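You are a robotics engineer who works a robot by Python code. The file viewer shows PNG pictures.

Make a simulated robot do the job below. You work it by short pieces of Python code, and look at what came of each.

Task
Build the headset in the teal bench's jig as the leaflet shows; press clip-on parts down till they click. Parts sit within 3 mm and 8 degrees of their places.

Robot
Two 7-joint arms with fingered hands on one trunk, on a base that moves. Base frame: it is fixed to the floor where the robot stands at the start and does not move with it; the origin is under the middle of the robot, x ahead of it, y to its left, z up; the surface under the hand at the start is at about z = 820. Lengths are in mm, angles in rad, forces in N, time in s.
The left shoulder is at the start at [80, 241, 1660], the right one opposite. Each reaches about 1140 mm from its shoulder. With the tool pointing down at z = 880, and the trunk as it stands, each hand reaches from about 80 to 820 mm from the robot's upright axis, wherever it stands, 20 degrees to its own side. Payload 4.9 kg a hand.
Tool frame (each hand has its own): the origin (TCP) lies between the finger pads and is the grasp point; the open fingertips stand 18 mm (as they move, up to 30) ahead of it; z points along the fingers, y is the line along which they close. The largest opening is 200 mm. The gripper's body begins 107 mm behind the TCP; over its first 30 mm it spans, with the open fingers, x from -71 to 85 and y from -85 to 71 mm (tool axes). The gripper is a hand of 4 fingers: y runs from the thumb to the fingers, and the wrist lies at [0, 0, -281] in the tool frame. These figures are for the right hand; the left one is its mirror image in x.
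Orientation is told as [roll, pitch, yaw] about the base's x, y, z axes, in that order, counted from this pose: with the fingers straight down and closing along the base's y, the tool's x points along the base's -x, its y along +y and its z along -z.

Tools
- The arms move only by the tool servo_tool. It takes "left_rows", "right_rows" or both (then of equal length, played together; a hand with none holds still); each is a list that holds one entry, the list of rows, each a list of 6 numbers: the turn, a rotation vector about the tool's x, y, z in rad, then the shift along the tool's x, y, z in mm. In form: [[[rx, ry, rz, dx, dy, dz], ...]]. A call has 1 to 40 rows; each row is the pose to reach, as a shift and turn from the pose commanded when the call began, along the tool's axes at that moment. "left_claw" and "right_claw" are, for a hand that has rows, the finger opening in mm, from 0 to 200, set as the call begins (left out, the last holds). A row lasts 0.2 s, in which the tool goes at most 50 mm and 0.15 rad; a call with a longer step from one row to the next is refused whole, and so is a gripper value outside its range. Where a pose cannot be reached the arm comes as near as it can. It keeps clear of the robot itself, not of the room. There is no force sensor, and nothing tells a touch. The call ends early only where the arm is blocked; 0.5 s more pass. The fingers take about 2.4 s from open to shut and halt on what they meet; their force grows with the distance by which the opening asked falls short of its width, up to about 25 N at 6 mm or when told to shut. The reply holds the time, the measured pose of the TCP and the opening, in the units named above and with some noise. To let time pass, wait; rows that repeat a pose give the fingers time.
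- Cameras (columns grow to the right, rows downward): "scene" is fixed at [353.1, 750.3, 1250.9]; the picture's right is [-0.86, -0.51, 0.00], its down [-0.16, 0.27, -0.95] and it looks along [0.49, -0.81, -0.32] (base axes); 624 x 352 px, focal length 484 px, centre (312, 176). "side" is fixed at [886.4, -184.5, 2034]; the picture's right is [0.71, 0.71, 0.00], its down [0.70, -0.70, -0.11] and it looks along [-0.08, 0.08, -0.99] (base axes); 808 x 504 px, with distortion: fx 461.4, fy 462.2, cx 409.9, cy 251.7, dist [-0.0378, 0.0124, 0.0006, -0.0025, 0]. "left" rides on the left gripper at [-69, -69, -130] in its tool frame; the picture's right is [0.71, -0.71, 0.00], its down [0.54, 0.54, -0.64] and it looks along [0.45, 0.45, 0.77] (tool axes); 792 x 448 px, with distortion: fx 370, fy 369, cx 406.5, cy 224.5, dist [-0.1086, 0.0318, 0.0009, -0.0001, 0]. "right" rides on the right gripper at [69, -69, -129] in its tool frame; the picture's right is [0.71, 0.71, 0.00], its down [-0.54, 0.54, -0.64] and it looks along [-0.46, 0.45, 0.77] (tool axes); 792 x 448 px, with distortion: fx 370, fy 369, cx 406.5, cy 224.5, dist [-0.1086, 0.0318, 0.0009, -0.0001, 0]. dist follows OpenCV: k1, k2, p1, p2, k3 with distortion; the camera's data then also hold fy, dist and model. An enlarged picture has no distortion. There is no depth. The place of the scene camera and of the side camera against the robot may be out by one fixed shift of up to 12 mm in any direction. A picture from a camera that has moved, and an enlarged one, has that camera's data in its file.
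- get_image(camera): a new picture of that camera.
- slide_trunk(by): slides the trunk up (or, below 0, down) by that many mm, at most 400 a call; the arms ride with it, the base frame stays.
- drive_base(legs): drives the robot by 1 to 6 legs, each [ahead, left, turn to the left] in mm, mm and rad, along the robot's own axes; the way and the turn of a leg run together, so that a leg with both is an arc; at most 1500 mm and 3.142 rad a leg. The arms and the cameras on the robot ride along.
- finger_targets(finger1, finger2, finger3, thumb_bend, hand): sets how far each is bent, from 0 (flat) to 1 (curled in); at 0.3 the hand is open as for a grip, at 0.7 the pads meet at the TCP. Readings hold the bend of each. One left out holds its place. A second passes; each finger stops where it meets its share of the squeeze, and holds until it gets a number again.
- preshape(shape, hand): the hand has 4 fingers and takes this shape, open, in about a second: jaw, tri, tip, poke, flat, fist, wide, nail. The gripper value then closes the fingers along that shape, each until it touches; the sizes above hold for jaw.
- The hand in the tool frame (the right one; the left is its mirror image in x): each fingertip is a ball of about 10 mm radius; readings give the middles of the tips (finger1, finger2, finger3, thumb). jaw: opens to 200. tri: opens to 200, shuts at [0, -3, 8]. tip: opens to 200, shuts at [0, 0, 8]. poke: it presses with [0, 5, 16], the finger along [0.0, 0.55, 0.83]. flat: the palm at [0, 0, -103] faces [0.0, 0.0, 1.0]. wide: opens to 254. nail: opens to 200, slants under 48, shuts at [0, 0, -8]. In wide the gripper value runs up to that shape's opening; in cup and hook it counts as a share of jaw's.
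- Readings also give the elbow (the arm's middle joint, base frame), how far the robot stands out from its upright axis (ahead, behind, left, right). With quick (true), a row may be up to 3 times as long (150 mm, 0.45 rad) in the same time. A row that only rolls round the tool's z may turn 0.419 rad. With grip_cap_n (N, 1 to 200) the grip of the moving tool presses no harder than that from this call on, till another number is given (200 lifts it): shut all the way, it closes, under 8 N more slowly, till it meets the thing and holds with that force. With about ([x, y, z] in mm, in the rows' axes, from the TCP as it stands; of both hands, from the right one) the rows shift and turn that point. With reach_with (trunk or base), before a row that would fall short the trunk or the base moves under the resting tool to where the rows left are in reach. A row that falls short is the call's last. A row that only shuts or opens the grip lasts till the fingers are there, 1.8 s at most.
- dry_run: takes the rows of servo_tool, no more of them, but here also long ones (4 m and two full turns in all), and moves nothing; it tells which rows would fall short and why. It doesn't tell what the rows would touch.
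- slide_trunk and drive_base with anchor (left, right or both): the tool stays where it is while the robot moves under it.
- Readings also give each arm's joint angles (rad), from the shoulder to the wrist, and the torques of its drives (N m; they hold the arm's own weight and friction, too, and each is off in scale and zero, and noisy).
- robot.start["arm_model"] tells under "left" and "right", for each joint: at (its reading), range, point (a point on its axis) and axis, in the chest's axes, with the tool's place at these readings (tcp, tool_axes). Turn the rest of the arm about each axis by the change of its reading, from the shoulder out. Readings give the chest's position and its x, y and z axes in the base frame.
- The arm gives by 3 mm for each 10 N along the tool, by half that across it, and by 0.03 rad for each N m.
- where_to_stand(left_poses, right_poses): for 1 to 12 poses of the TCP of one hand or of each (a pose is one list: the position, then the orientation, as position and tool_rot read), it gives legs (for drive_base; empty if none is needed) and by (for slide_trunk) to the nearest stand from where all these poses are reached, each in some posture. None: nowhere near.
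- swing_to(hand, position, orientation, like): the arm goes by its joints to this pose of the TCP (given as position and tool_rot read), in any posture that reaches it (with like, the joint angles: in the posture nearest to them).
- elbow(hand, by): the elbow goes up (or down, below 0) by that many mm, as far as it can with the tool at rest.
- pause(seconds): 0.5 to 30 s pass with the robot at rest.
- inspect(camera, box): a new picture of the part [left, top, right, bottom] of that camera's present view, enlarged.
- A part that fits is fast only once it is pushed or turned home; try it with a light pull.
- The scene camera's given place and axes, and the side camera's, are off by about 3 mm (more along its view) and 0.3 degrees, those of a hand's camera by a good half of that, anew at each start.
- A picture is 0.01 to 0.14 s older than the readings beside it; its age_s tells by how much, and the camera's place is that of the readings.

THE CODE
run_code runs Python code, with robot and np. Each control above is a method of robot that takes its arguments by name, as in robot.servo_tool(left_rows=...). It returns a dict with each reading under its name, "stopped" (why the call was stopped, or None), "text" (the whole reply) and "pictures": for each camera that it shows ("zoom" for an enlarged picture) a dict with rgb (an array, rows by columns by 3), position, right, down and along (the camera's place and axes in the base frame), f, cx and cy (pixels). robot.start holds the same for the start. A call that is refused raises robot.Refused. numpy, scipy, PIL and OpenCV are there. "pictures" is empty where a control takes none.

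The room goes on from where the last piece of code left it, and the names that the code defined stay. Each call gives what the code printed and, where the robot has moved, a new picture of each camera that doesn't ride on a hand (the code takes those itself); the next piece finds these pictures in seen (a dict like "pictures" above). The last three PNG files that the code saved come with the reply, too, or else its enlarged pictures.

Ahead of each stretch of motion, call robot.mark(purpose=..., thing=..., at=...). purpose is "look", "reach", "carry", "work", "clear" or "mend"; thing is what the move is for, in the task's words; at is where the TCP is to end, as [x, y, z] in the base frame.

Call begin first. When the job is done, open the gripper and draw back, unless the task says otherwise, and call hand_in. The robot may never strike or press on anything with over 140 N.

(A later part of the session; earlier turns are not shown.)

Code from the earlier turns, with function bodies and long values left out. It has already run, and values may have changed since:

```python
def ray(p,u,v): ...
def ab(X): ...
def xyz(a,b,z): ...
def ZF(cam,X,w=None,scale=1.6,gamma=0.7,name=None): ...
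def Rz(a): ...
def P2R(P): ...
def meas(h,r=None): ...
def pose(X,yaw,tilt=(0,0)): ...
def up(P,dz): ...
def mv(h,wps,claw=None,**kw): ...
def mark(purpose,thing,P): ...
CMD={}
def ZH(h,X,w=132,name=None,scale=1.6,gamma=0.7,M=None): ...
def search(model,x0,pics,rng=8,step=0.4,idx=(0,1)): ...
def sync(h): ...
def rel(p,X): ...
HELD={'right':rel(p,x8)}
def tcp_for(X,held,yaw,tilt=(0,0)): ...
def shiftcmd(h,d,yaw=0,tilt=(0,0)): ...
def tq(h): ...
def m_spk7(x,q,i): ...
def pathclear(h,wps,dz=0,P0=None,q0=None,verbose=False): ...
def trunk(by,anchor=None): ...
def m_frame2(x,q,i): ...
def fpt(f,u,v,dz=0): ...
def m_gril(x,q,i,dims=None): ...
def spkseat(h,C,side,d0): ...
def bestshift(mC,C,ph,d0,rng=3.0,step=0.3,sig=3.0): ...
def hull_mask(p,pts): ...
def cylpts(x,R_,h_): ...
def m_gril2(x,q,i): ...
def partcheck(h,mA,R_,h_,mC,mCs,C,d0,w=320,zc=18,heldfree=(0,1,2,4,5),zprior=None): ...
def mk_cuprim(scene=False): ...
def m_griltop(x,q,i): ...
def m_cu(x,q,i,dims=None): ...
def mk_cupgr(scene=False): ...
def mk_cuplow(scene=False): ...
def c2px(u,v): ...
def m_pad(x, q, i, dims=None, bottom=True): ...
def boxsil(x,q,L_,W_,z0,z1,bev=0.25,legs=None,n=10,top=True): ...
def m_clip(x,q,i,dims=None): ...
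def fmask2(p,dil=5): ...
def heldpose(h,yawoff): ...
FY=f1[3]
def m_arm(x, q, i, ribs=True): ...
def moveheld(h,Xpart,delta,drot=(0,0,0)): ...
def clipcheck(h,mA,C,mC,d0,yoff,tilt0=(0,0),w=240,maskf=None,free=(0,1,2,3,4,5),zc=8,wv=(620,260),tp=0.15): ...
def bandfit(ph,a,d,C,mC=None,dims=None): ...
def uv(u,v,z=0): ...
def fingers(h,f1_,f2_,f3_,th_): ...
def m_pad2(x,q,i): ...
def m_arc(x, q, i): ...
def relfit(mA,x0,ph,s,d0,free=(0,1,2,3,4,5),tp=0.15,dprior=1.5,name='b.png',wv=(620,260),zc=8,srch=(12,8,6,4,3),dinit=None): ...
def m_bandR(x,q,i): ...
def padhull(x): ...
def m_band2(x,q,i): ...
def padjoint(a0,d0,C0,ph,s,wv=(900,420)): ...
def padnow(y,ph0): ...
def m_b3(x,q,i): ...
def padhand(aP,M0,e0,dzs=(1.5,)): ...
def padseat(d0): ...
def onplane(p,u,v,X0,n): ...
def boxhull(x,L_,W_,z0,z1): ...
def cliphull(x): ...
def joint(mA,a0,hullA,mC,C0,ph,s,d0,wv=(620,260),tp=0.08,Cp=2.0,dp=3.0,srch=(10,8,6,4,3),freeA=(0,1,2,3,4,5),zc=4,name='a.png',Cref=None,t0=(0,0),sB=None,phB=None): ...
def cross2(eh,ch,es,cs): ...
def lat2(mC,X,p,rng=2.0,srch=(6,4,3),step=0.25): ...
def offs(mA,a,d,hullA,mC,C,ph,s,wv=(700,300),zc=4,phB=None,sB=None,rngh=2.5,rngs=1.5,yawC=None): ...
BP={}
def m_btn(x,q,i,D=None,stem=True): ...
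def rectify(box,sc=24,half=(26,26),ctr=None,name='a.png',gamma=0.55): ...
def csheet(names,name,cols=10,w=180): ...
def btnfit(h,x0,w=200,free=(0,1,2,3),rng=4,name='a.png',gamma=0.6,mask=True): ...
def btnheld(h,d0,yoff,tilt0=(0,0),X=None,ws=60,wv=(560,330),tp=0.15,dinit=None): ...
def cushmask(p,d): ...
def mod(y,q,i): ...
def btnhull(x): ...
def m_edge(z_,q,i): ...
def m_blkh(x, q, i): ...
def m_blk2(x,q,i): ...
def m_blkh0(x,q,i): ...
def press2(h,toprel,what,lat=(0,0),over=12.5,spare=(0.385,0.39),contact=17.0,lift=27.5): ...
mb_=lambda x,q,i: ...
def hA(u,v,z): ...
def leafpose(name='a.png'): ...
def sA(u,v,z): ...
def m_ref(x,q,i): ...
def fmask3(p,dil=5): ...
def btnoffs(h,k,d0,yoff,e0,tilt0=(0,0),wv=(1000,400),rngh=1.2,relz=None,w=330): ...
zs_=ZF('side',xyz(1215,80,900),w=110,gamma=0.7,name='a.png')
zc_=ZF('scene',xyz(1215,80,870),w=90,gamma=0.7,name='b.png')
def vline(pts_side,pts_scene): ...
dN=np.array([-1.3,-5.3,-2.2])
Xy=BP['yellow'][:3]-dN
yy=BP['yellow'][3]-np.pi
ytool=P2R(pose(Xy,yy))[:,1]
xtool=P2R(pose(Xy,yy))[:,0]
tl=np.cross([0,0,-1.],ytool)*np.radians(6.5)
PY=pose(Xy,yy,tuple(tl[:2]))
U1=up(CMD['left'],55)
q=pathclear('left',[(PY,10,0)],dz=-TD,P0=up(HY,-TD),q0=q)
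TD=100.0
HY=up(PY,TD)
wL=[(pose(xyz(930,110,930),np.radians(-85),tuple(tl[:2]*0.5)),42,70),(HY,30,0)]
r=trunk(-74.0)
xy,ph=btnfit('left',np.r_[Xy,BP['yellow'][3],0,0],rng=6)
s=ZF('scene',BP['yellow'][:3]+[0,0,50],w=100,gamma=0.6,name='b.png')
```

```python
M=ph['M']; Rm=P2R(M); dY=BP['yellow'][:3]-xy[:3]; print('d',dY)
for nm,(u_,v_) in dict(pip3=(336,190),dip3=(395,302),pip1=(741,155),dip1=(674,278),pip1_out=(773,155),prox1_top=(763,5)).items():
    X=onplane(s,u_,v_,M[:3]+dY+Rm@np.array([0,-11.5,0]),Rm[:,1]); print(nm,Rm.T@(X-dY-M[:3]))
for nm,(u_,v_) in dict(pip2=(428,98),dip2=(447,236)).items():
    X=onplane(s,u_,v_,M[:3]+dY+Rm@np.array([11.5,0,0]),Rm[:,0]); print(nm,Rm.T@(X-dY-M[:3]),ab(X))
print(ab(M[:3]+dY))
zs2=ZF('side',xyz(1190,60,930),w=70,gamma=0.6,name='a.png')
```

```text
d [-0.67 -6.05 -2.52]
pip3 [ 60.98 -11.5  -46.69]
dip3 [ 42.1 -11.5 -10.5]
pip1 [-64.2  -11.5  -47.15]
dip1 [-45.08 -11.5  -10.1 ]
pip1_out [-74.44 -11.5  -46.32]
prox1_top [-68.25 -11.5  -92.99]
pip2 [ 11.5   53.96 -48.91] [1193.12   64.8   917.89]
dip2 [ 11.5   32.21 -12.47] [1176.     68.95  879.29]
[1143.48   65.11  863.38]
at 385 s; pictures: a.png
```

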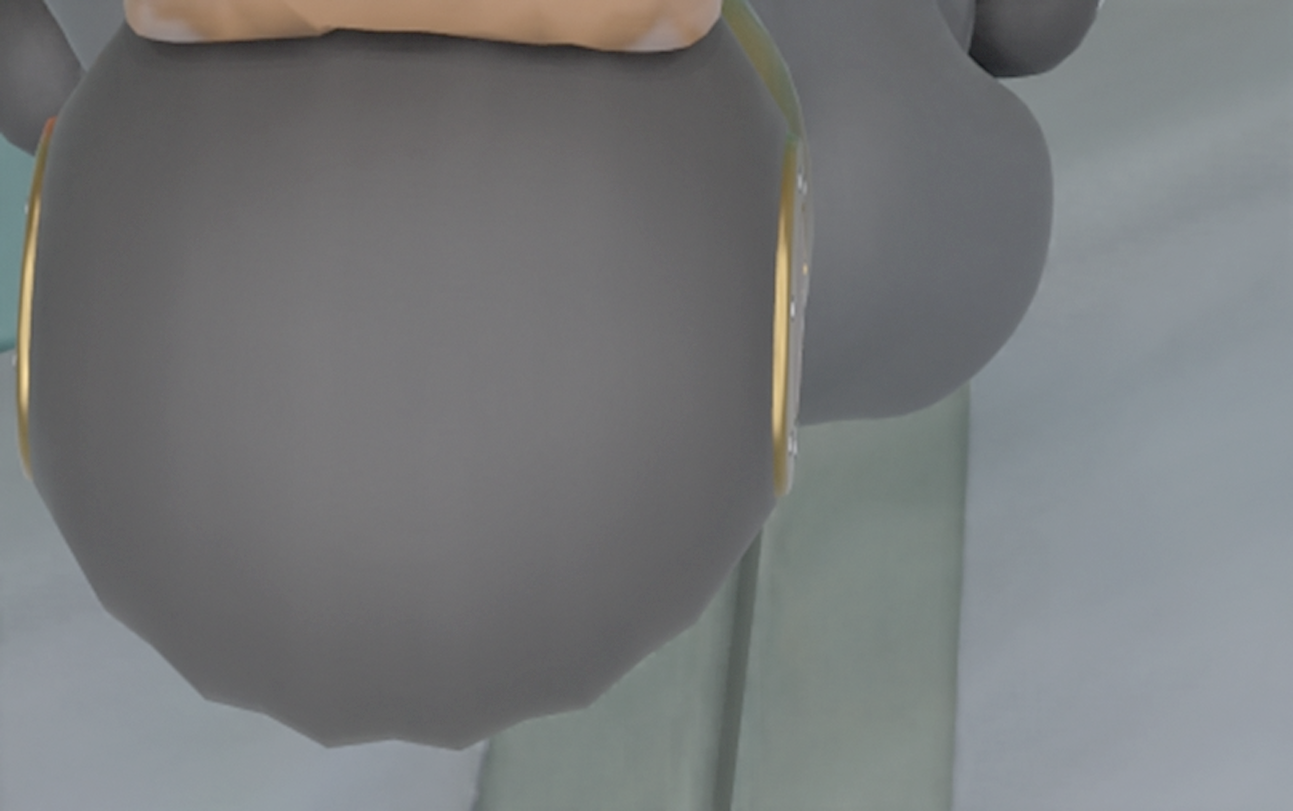

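```python
r=fingers('left',0.64,0.645,0.64,0.67)
t9=np.cross([0,0,-1.],ytool)*np.radians(9.5)
PY=pose(xy[:3],yy,tuple(t9[:2])); R9=P2R(PY)
PY[:3]=xy[:3]+[0,0,14.2]-3.2*ytool-R9@np.array([0,0,8.0])
dlt=PY[:3]-M[:3]; print(ab(dlt))
Q=CMD['left'].copy(); Q[:3]+=dlt+[0,0,8]-0.7*ytool; Q[3:5]=t9[:2]
Q1=Q.copy(); Q1[2]+=11
t0L=tq('left')
r=mv('left',[(Q1,5,3),(Q,5,0)],grip_cap_n=10.0)
xy2,ph=btnfit('left',xy,rng=3)
def pinchoff(x,ph):
    M=ph['M']; Pp=M[:3]+P2R(M)@np.array([0,0,8.0]); v=x[:3]-Pp; return np.array([v@xtool,v@ytool,-v[2]])
print('cap centre from pinch point (x,y), height',pinchoff(xy2,ph),r['left_fingertips'],tq('left')-t0L)
s=ZF('scene',BP['yellow'][:3]+[0,0,30],w=70,gamma=0.6,name='b.png')
```

```text
t386.3 [[-25.1, -0.9, 8.1], [-0.1, 24.9, 8.3], [23.9, 0.0, 8.8], [-0.4, -17.3, 8.4]] [0.64, 0.64, 0.64, 0.67]
[  8.87  -2.91 -22.52]
t387.7 left abz [1148.94   68.88  852.5 ] yaw -130.2 err [ 1.14  1.89 -1.07] [-1.  4.  3.] w 14.8 q [-0.33  0.76  0.22  0.77 -0.16 -1.35  0.1 ] chest z 1493.1
   fk-true [-8.04 -0.53 -2.63]  read-true [-5.32 -2.57 -5.05]
  fit n=30 med=0.09 px inl=0.97
rel [-1.05  0.11 31.39] yaw rel -0.3 x [1063.42 -452.35  821.55] tilt [0. 0.]
cap centre from pinch point (x,y), height [-1.13  3.91 23.06] [[-25.1, -0.9, 8.1], [-0.1, 24.9, 8.3], [23.9, 0.0, 8.8], [-0.4, -17.3, 8.4]] [ 0.1  -0.24  0.32  0.42  0.09 -0.05 -0.07]
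at 388 s; pictures: scene, side, a.png, b.png
```

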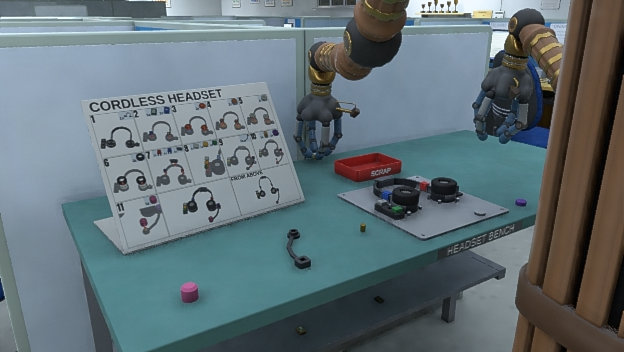

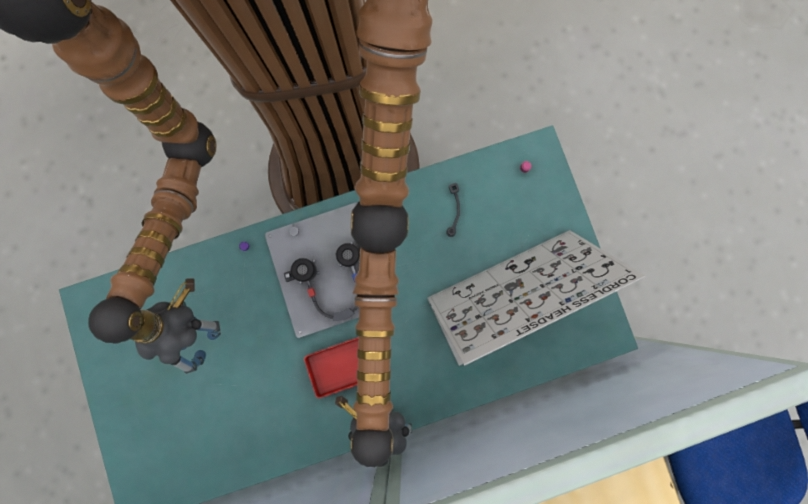

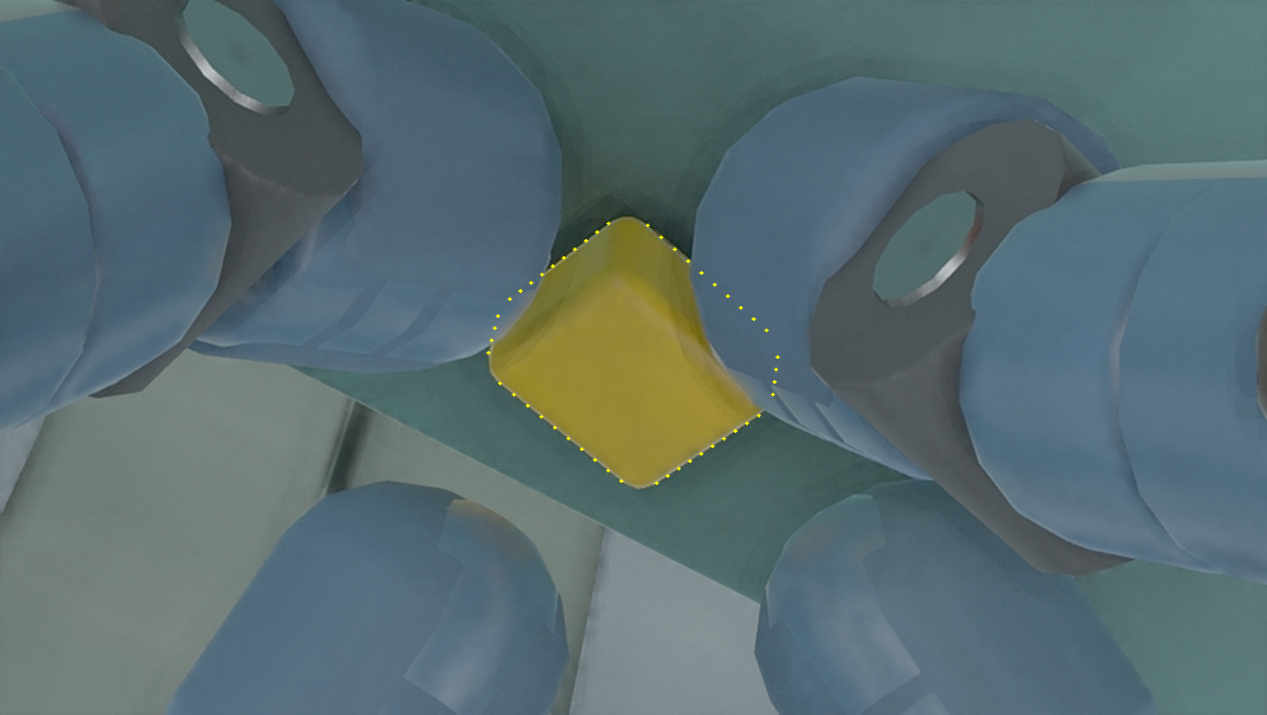

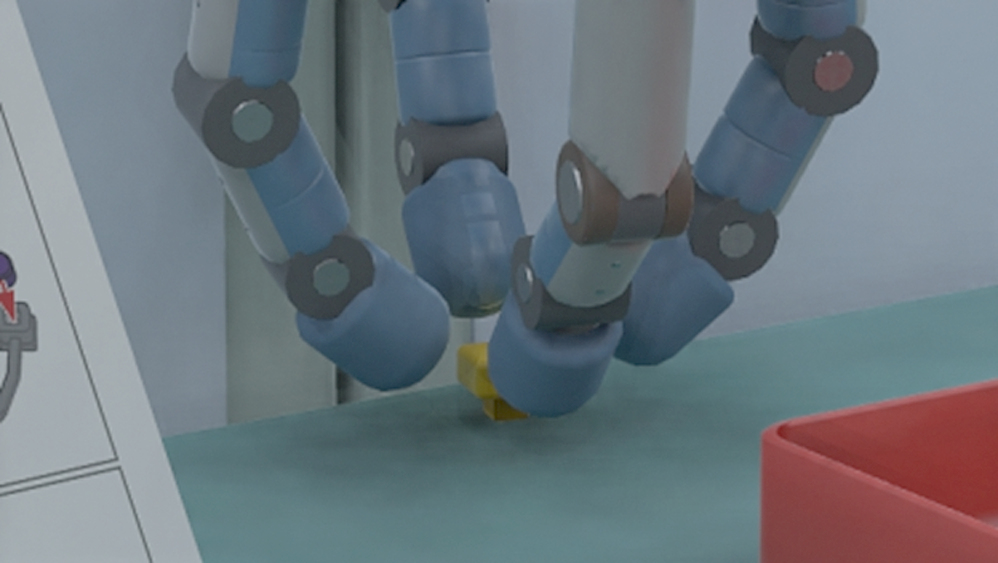

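```python
t0L=tq('left')
r=mv('left',[(shiftcmd('left',-0.8*xtool+0.5*ytool+np.array([0,0,-9.0])),4,0)])
xy2,ph=btnfit('left',xy2,rng=3); po=pinchoff(xy2,ph)
print('cap centre from pinch point (x,y), height',po,r['left_fingertips'],tq('left')-t0L)
if abs(po[0])<1.6 and 1<po[1]<4.3 and po[2]<14.9:
    r=fingers('left',0.70,0.645,0.70,0.67)
    xy2,ph=btnfit('left',xy2,rng=2); print(pinchoff(xy2,ph))
```

```text
t388.8 left abz [1149.3    67.94  843.9 ] yaw -130.2 err [ 1.17  1.82 -0.67] [-1.  4.  3.] w 14.8 q [-0.33  0.76  0.21  0.73 -0.16 -1.32  0.11] chest z 1493.1
   fk-true [-8.75 -1.56 -2.43]  read-true [-5.25 -2.61 -4.65]
  fit n=48 med=0.18 px inl=0.96
rel [-0.19  1.58 22.65] yaw rel -0.3 x [1063.92 -452.69  821.81] tilt [0. 0.]
cap centre from pinch point (x,y), height [-0.23  3.94 14.2 ] [[-25.1, -0.9, 8.1], [-0.1, 24.9, 8.3], [23.9, 0.0, 8.8], [-0.4, -17.3, 8.4]] [-0.12  0.44 -0.12 -0.05  0.02  0.04 -0.01]
t390.0 [[-17.5, 0.0, 8.9], [-0.1, 24.9, 8.3], [18.9, 0.8, 8.4], [-0.4, -17.3, 8.4]] [0.66, 0.64, 0.66, 0.67]
  fit n=31 med=0.20 px inl=0.94
rel [-0.67  1.58 22.81] yaw rel -1.3 x [1063.76 -453.21  822.06] tilt [0. 0.]
[-0.72  4.   14.35]
at 390 s; pictures: scene, side, a.png
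```

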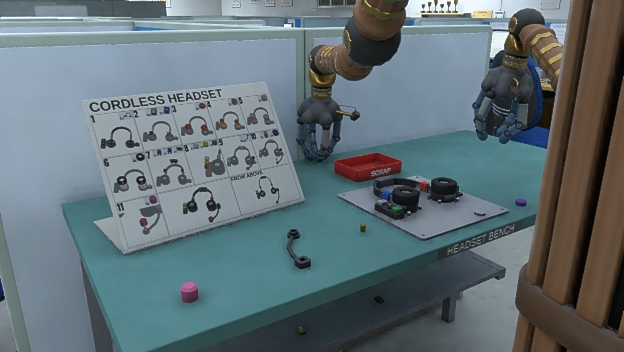

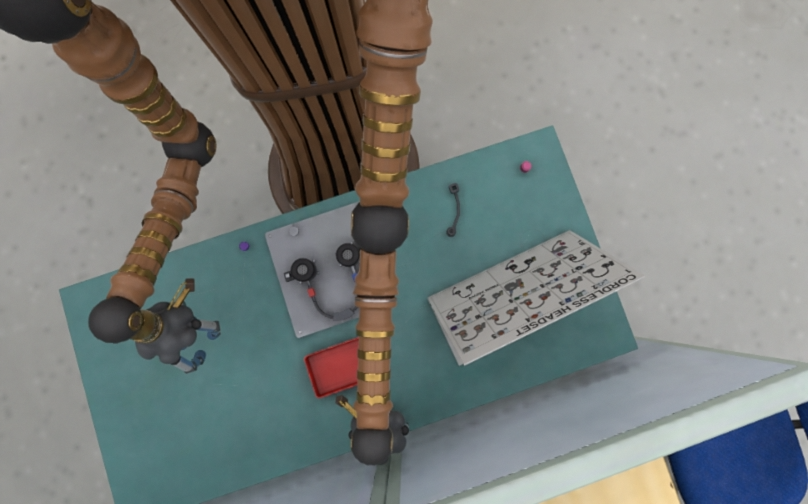

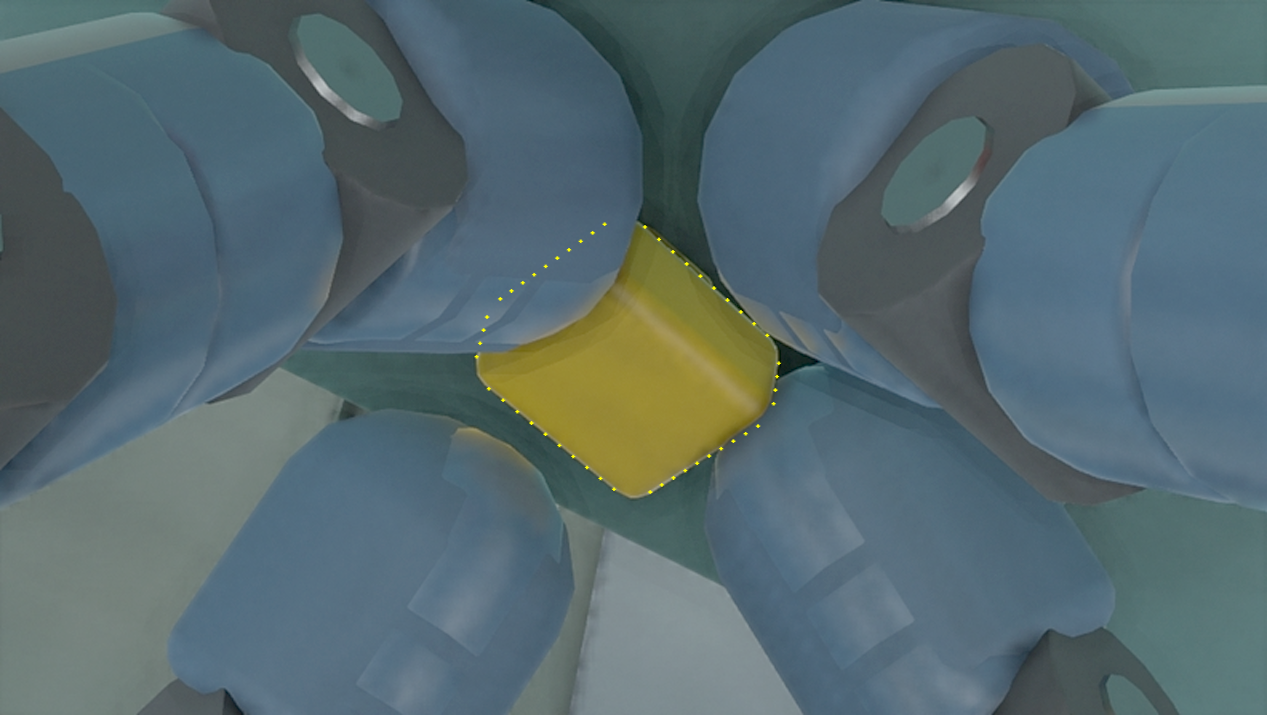

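```python
SP=xyz(1082,135,820.7)-dY*[1,1,0]
mark('carry','yellow button',SP+[0,0,24])
r=mv('left',[(up(CMD['left'],3),1.5,0),(shiftcmd('left',-2*ytool+np.array([0,0,9.0])),3,0)])
print(r['left_fingertips'])
x0=xy2.copy(); x0[:3]+=meas('left')[:3]-ph['M'][:3]-[0,0,2.8]
ph=fmask2(ZH('left',x0[:3]+[0,0,8],w=220,gamma=0.55)); s=fmask2(ZF('scene',x0[:3]+dY+[0,0,5],w=60,gamma=0.6),3)
x0=search(m_btn,x0,[ph],rng=2.5,step=0.4)
a_,dL=relfit(m_btn,x0,ph,s,dY,zc=8,wv=(560,330),tp=0.15,dinit=dY); print(pinchoff(a_,ph))
```

```text
t391.3 left abz [1148.18   68.39  851.9 ] yaw -130.2 err [ 1.9   1.42 -1.67] [-2.  3.  3.] w 9.1 q [-0.34  0.75  0.22  0.78 -0.16 -1.35  0.11] chest z 1493.1
   fk-true [-7.95 -1.96 -2.11]  read-true [-4.43 -2.64 -5.65]
[[-17.4, 0.4, 10.6], [-0.1, 24.9, 8.3], [18.5, 1.2, 11.3], [-0.4, -17.3, 8.4]]
  fit n=54 med=0.35 px inl=0.93
rel [-0.61  2.07 25.43] yaw-FY 74.4 tilt about u,v [ 3.41 -3.7 ] d [-0.8  -6.19 -2.69]
[-0.66  4.91 16.85]
at 391 s; pictures: scene, side, b.png
```

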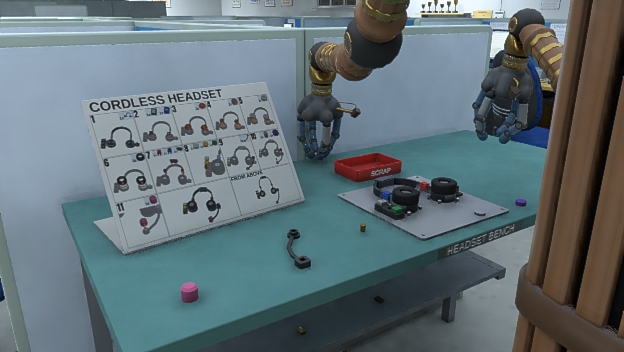

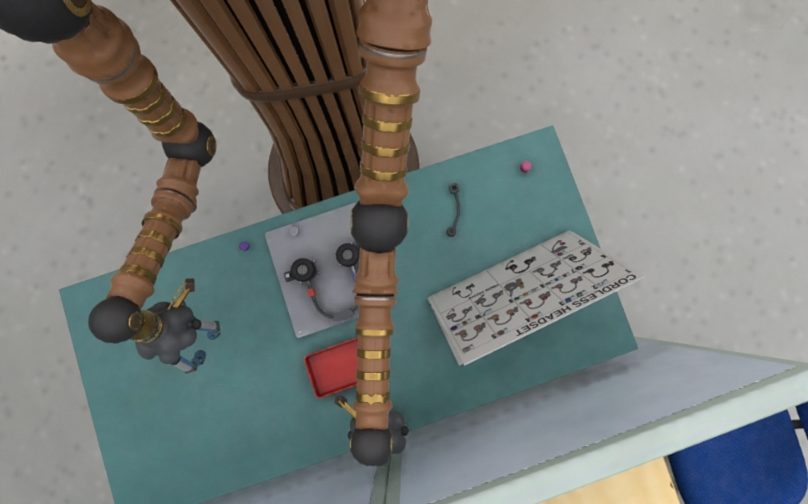

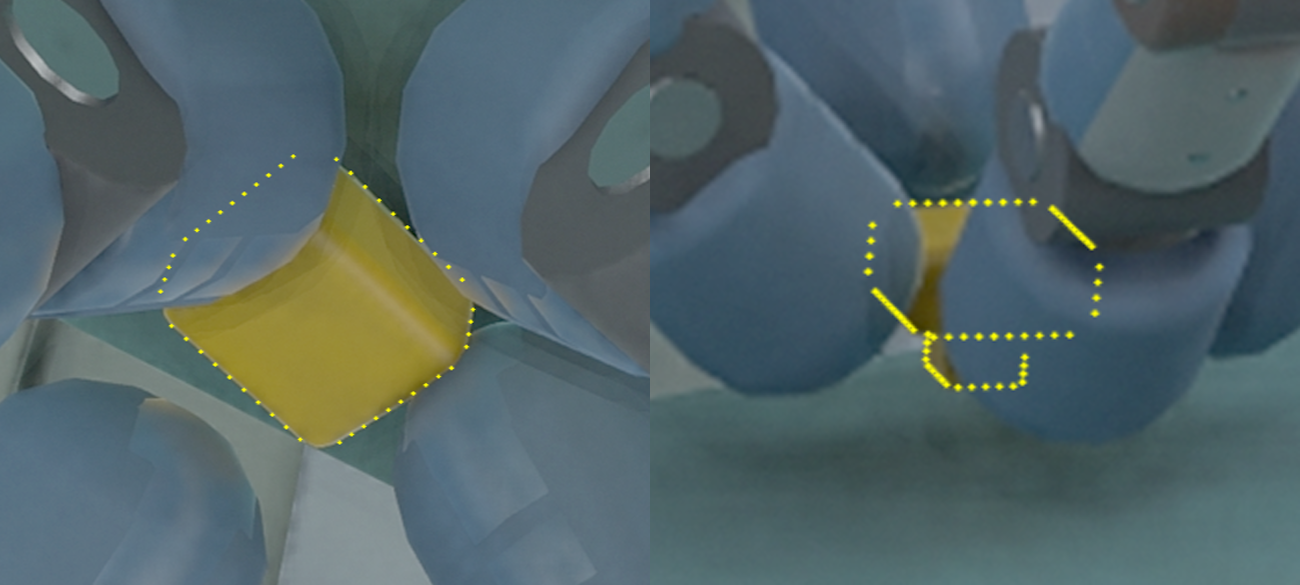

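```python
HELD['left']=rel(ph,a_[:3]); yoffL=a_[3]-ph['M'][5]; print(np.degrees(yoffL),a_[2])
sync('left')
yS=np.radians(-116.0); SP[2]=821.6
T=tcp_for(SP+[0,0,1.5],HELD['left'],yS)
wL=[(up(T,9),25,6),(T,4,0)]
pathclear('left',wL)
r=mv('left',wL)
x0=heldpose('left',yoffL); x0[4:6]=(Rz(FY)@np.radians([3,5,0]))[:2]
ph=fmask2(ZH('left',x0[:3]+[0,0,8],w=220,gamma=0.55)); s=fmask2(ZF('scene',x0[:3]+dY+[0,0,5],w=60,gamma=0.6),3)
x0=search(m_btn,x0,[ph],rng=2.5,step=0.4)
a_,dL=relfit(m_btn,x0,ph,s,dY,zc=8,wv=(560,330),tp=0.15,dinit=dY); print(a_[2],a_[2]+dL[2])
```

```text
179.0752371501251 827.1599315655225
6 rows {'fore': 92, 'wrist': 108, 'neck': 101, 'hand': 78, 'cam': 181, 'wall_hand': 17, 'wall_cam': 158, '-err': -0.0} q [-0.33  0.62  0.29  1.02 -0.16 -1.61  0.26]
t392.8 left abz [1079.63  140.12  846.9 ] yaw -116.2 err [ 1.08 -1.87 -1.63] [ 4. -2. -3.] w 9.0 q [-0.34  0.61  0.28  1.04 -0.16 -1.62  0.26] chest z 1493.1
   fk-true [-6.99 -2.52 -3.25]  read-true [-2.63 -3.84 -7.27]
  fit n=58 med=0.40 px inl=0.84
rel [-0.69  1.97 25.47] yaw-FY 87.4 tilt about u,v [3.85 7.38] d [-0.44 -5.95 -2.2 ]
821.4319140295589 819.235080090614
at 393 s; pictures: scene, side, b.png
```

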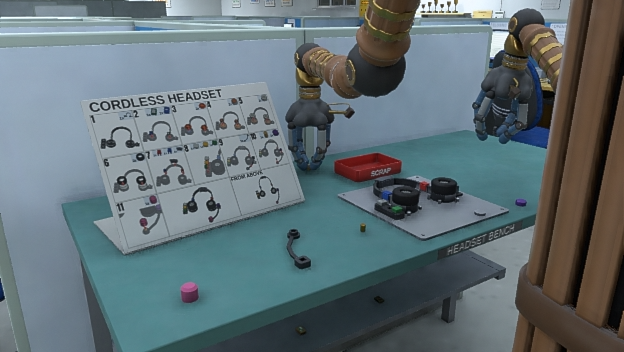

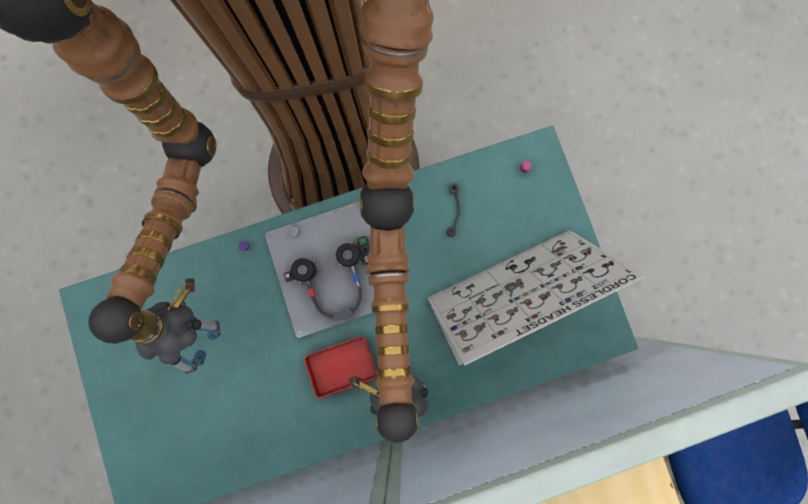

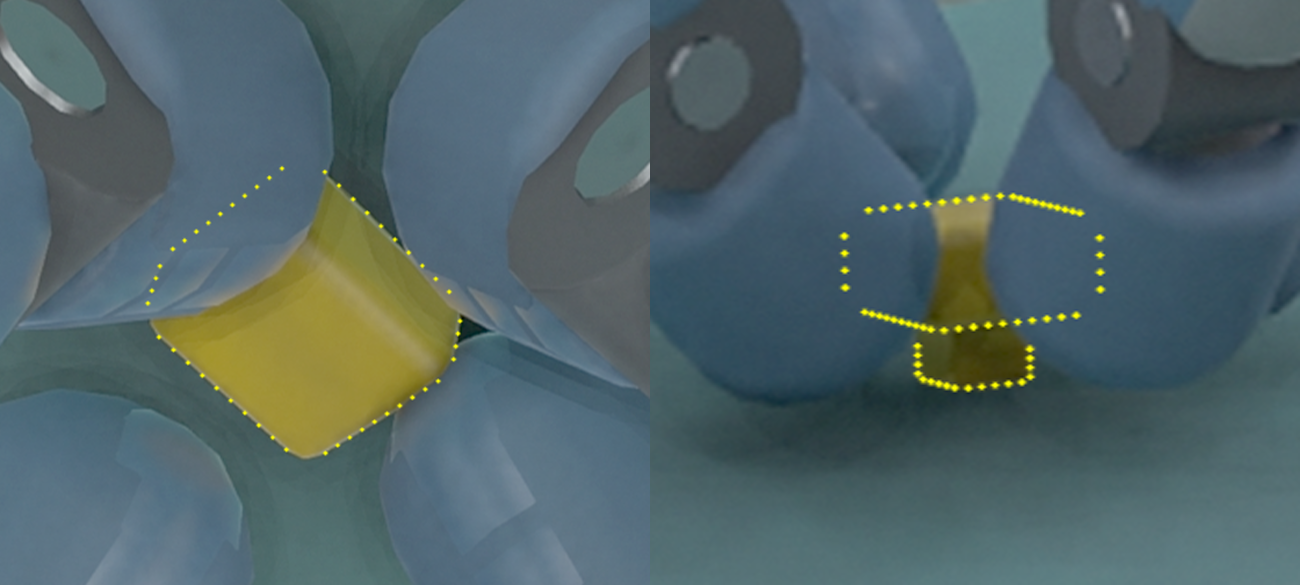

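```python
import inspect as _i
print(CMD['left'],meas('left'))
mark('carry','yellow button',up(CMD['left'],-2.0))
r=mv('left',[(up(CMD['left'],-2.0),4,0)])
print(meas('left'))
x0=heldpose('left',0)
print(x0, HELD['left'])
X=xyz(1079.6,140.1,828) if True else None
ph=ZH('left',X,w=260,gamma=0.55,name='a.png'); s=ZF('scene',X,w=40,gamma=0.6,name='b.png')
```

```text
[1028.62 -351.63  848.53    0.      0.     -2.02] [1029.7  -353.5   846.9     0.     -0.     -2.03]
t393.2 left abz [1078.56  139.81  846.3 ] yaw -116.3 err [-0.02 -1.67 -0.23] [ 4. -2. -5.] w 9.0 q [-0.34  0.61  0.28  1.04 -0.16 -1.62  0.26] chest z 1493.1
   fk-true [-7.7  -2.2  -1.73]  read-true [-3.7  -4.15 -5.87]
[1028.6  -353.3   846.3     0.     -0.     -2.03]
[1030.23 -354.68  820.87   -2.03    0.      0.  ] [-0.61  2.07 25.43]
at 393 s; pictures: scene, side, a.png, b.png
```

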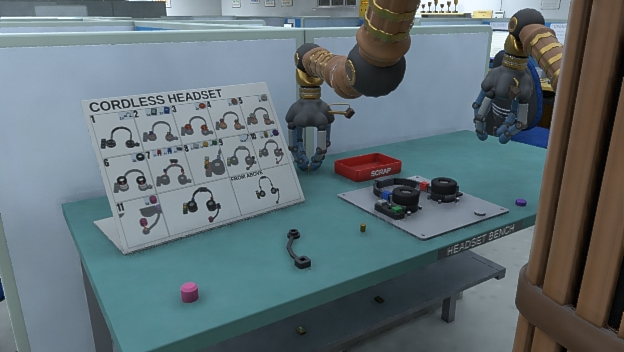

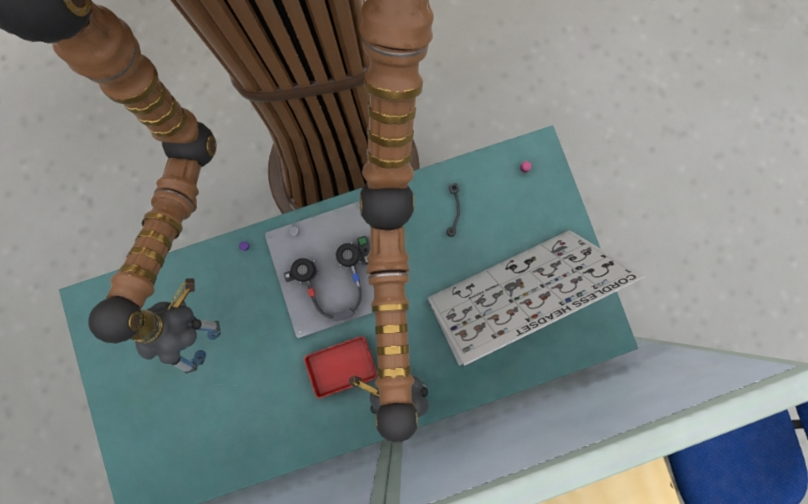

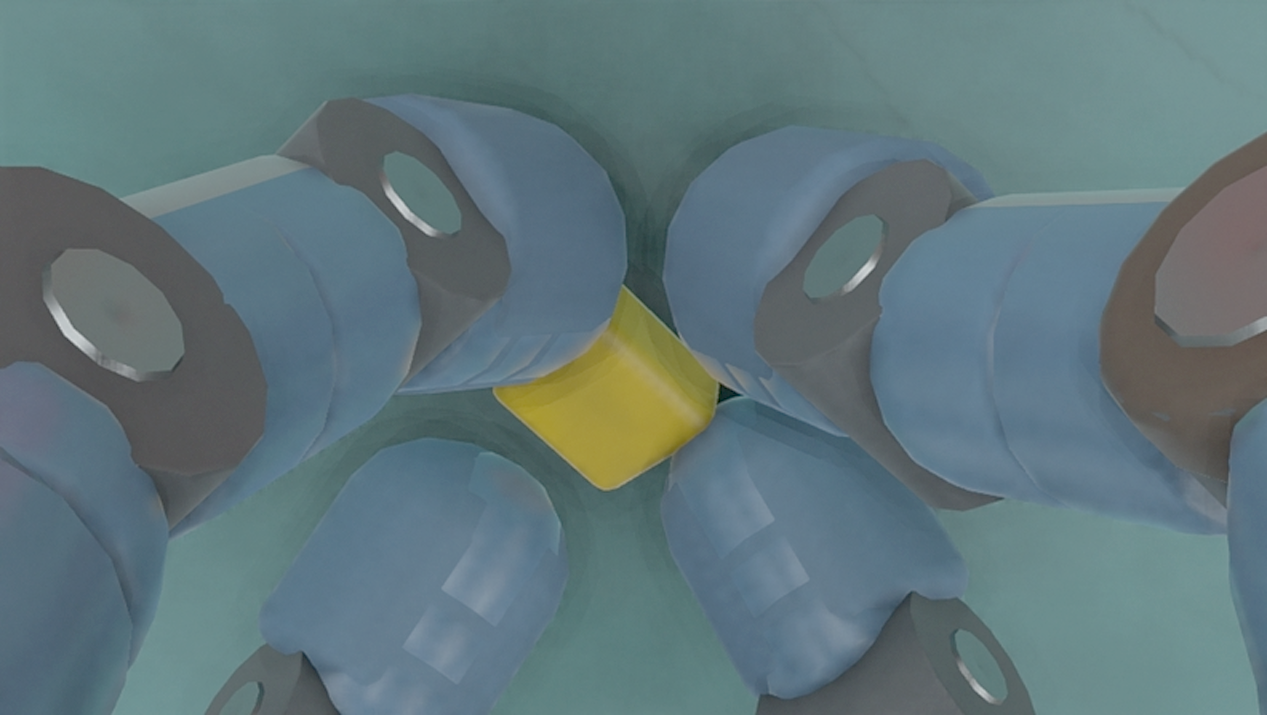

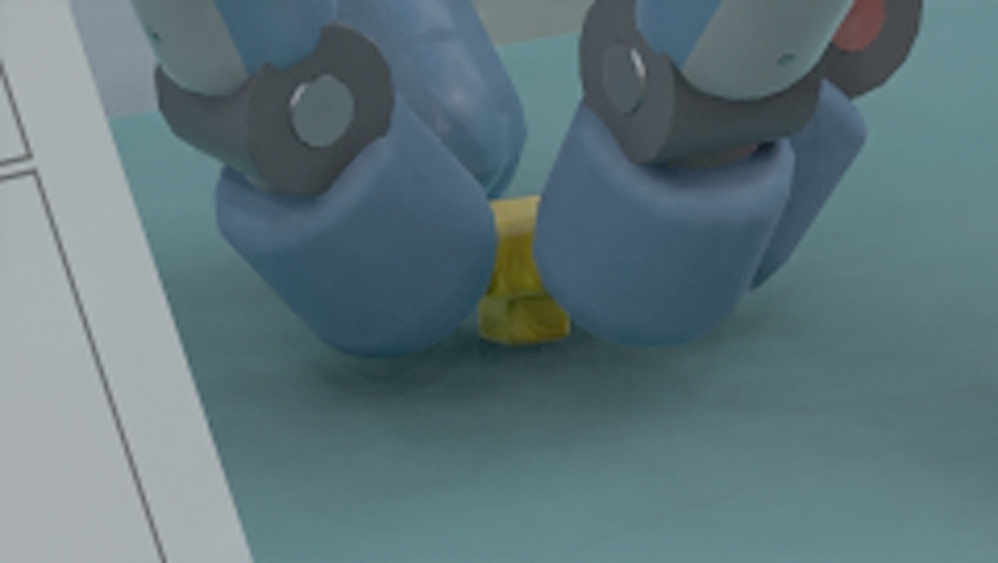

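```python
sb=s
r=mv('left',[(up(CMD['left'],-2.0),4,0)])
print(meas('left'))
ph=ZH('left',X,w=260,gamma=0.55,name='a.png'); s=ZF('scene',X,w=40,gamma=0.6,name='b.png')
```

```text
t393.7 left abz [1078.87  140.08  845.4 ] yaw -116.3 err [ 0.38 -1.57  0.87] [ 4. -2. -5.] w 8.8 q [-0.33  0.61  0.28  1.03 -0.16 -1.62  0.26] chest z 1493.0
   fk-true [-7.75 -1.37 -1.78]  read-true [-3.39 -3.88 -4.77]
[1029.   -353.2   845.4     0.     -0.     -2.03]
at 394 s; pictures: scene, side, a.png, b.png
```

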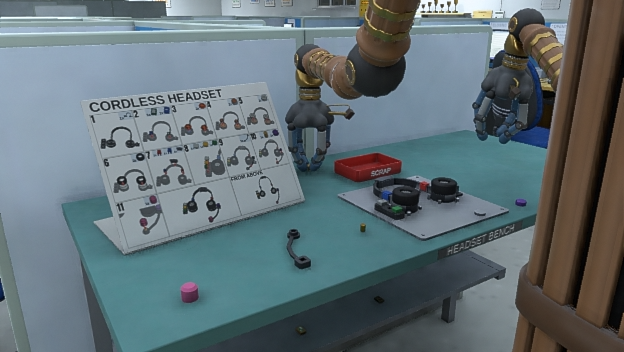

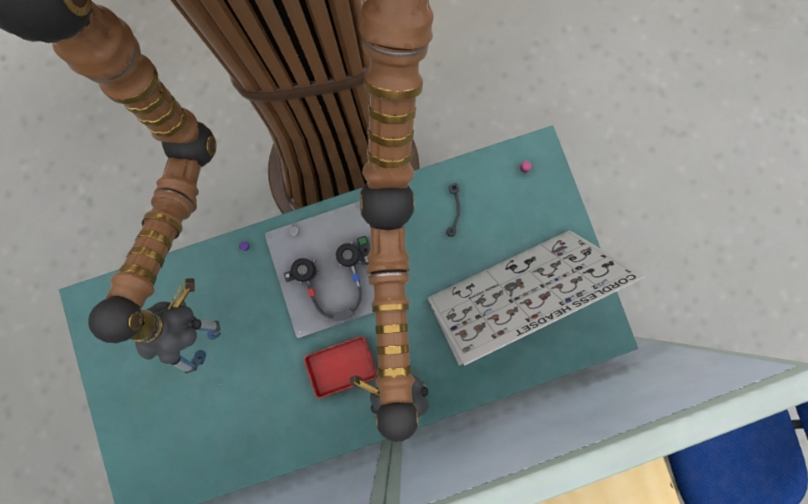

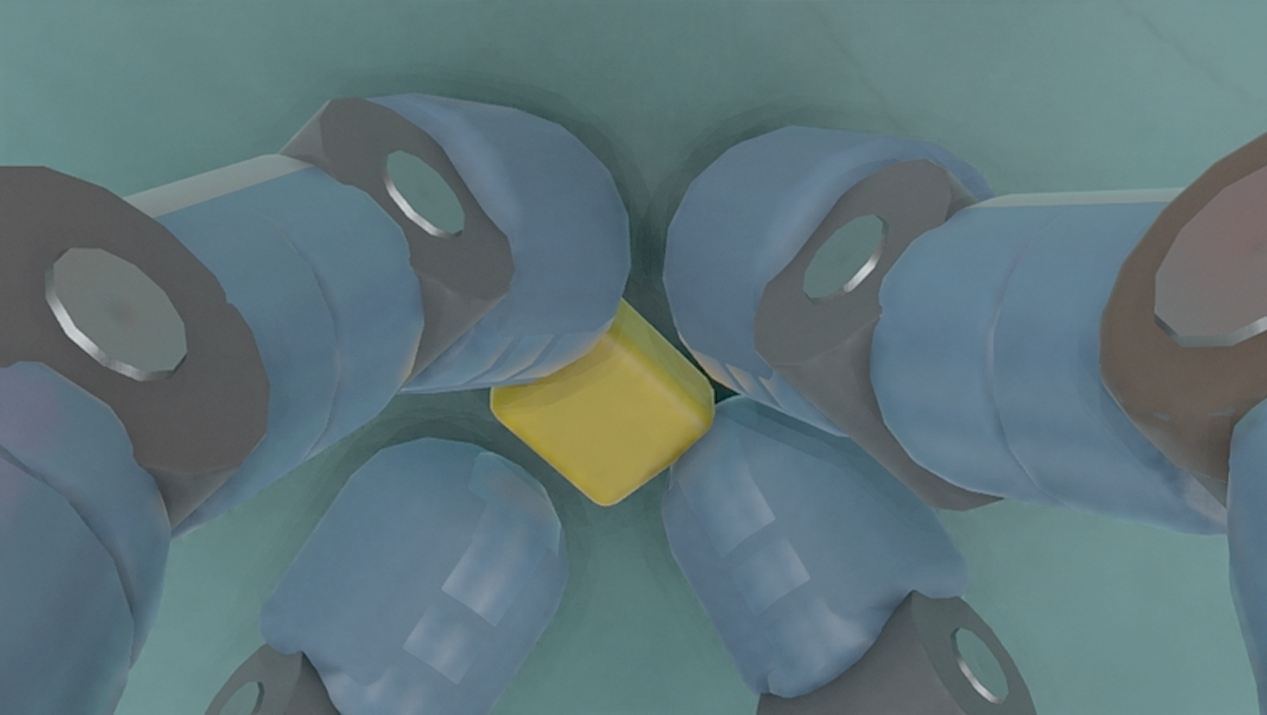

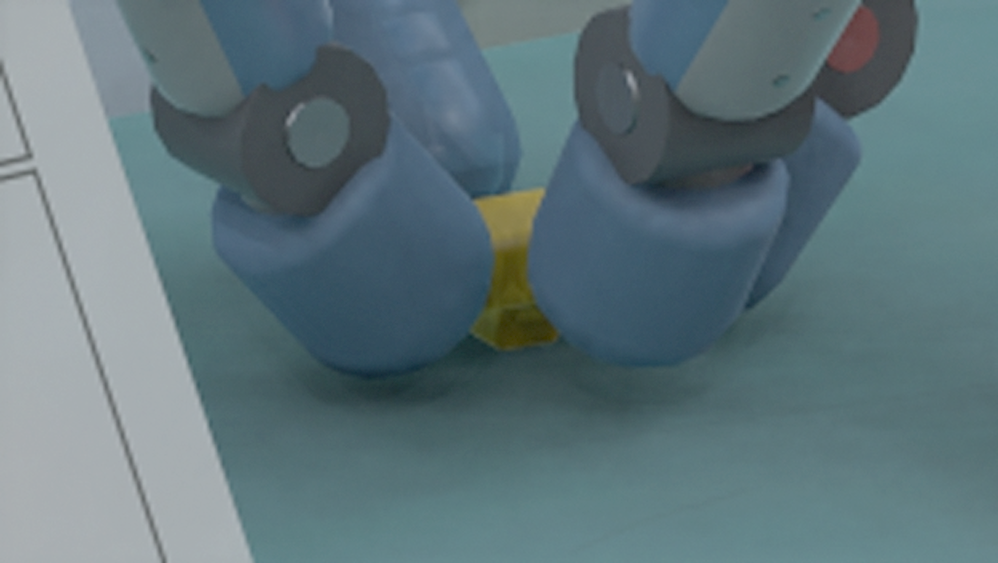

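```python
x0=np.r_[meas('left')[:3]+np.array([1.5,-1.5,-24]),-2.03,0,0]
xb,ph=btnfit('left',x0,w=220,free=(0,1,2,3,4,5),name='a.png')
mark('clear','yellow button',up(CMD['left'],12))
r=fingers('left',0.63,0.62,0.63,0.63)
ph=ZH('left',X,w=260,gamma=0.55,name='b.png'); s=ZF('scene',X,w=40,gamma=0.6,name='c.png')
```

```text
fit n=33 med=0.12 px inl=0.91
rel [-1.09  4.31 23.99] yaw rel -3.7 x [1032.42 -356.    821.4 ] tilt [-1.29 -1.21]
t395.0 [[-25.6, 0.5, 11.1], [-0.3, 29.6, 8.6], [26.2, -0.6, 11.3], [-0.4, -27.4, 7.9]] [0.63, 0.62, 0.63, 0.63]
at 395 s; pictures: scene, side, a.png, b.png, c.png
```

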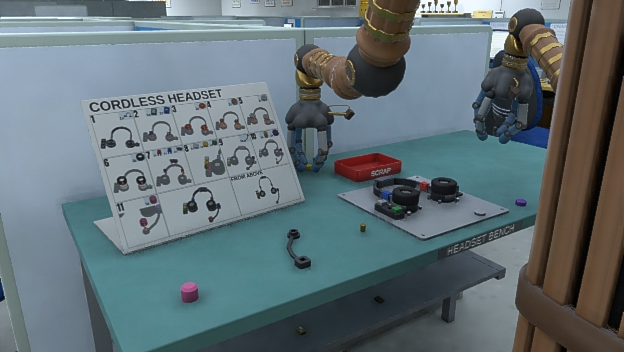

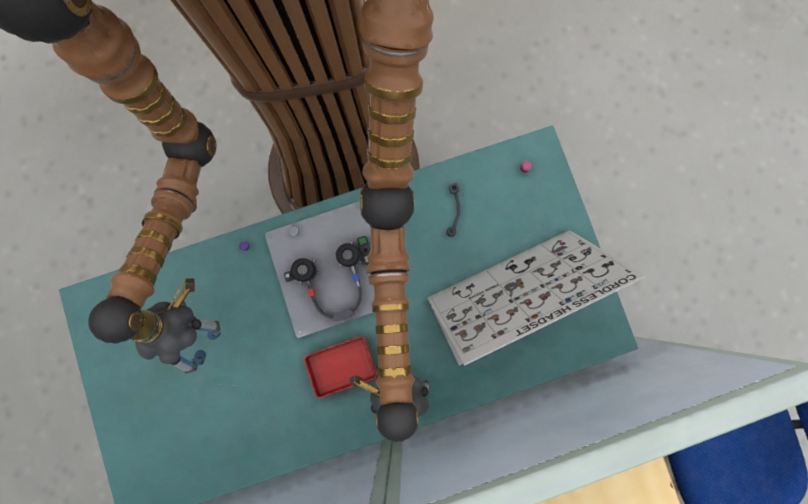

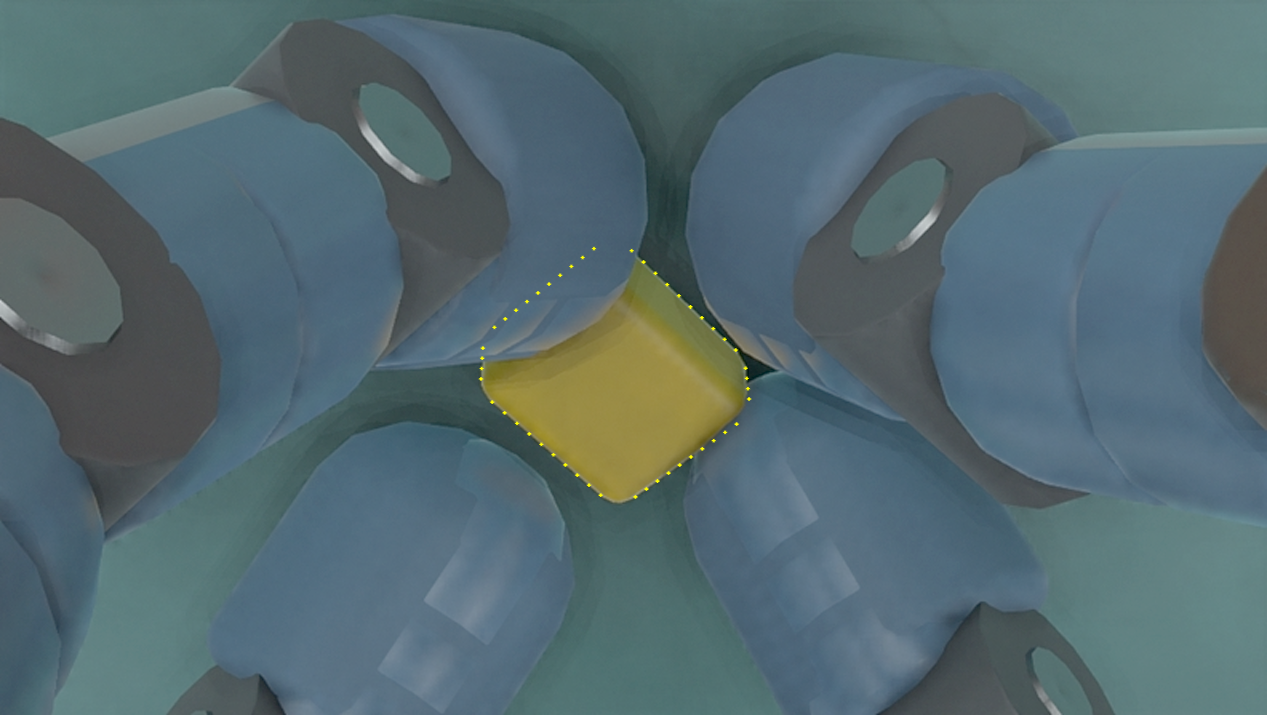

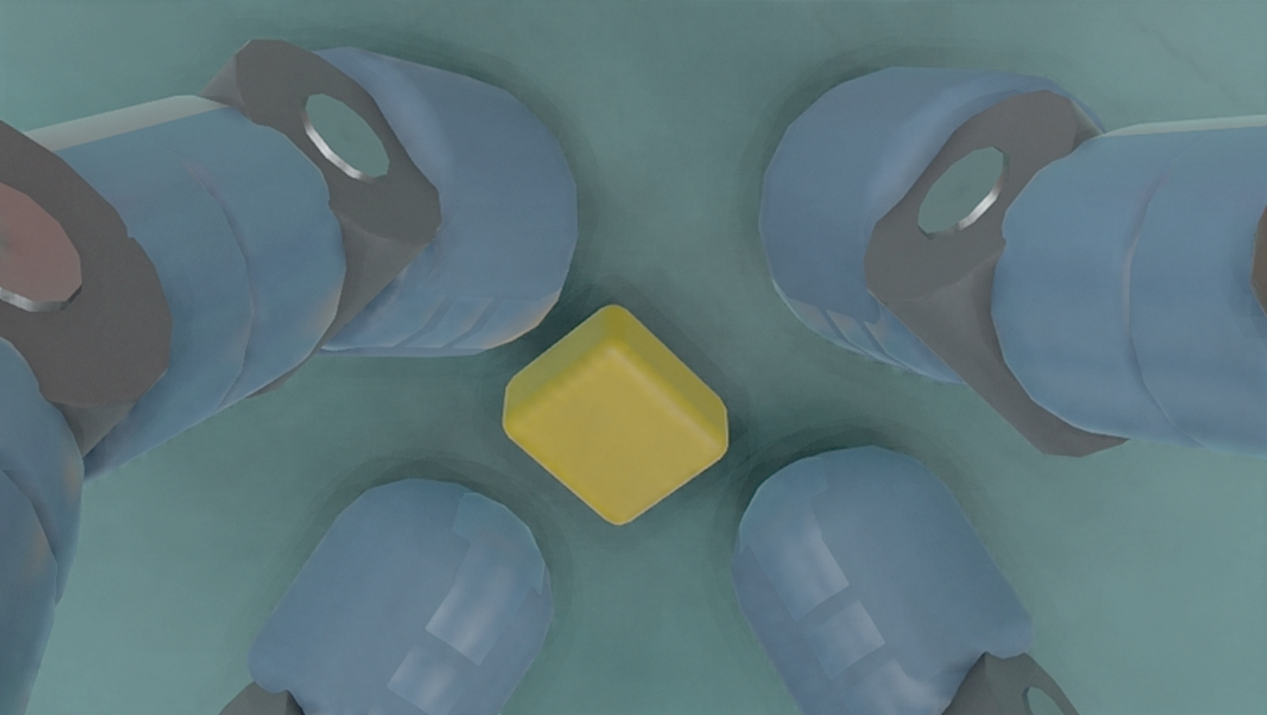

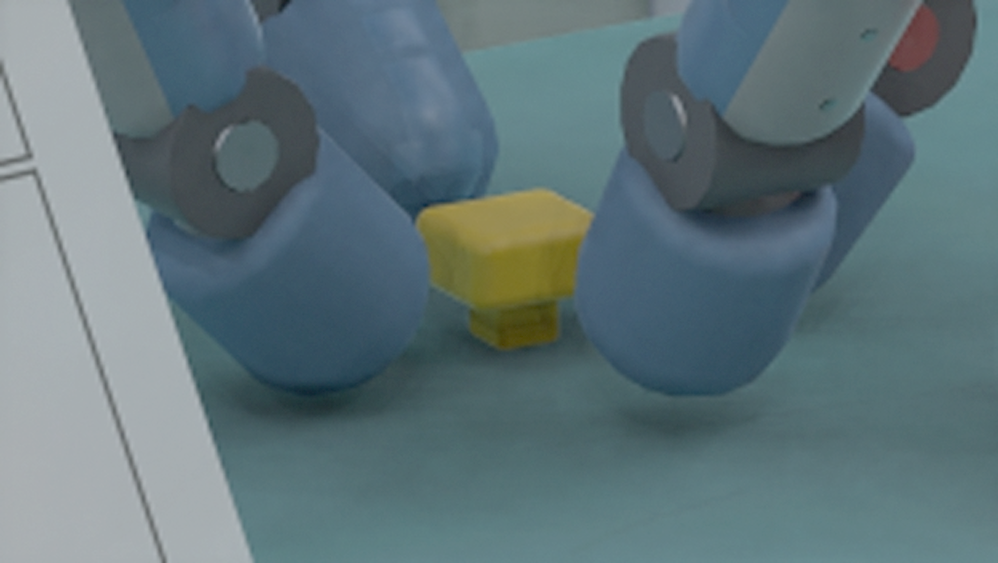

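```python
xb,ph=btnfit('left',np.r_[xb[:4],0,0],w=200,free=(0,1,2,3),name='a.png')
print(np.degrees(xb[3]),np.degrees(meas('left')[5]))
```

```text
fit n=48 med=0.11 px inl=1.00
rel [-1.07  4.22 23.37] yaw rel -3.5 x [1033.85 -354.15  821.32] tilt [0. 0.]
-119.78789979902295 -116.3104324115571
at 395 s; pictures: a.png
```

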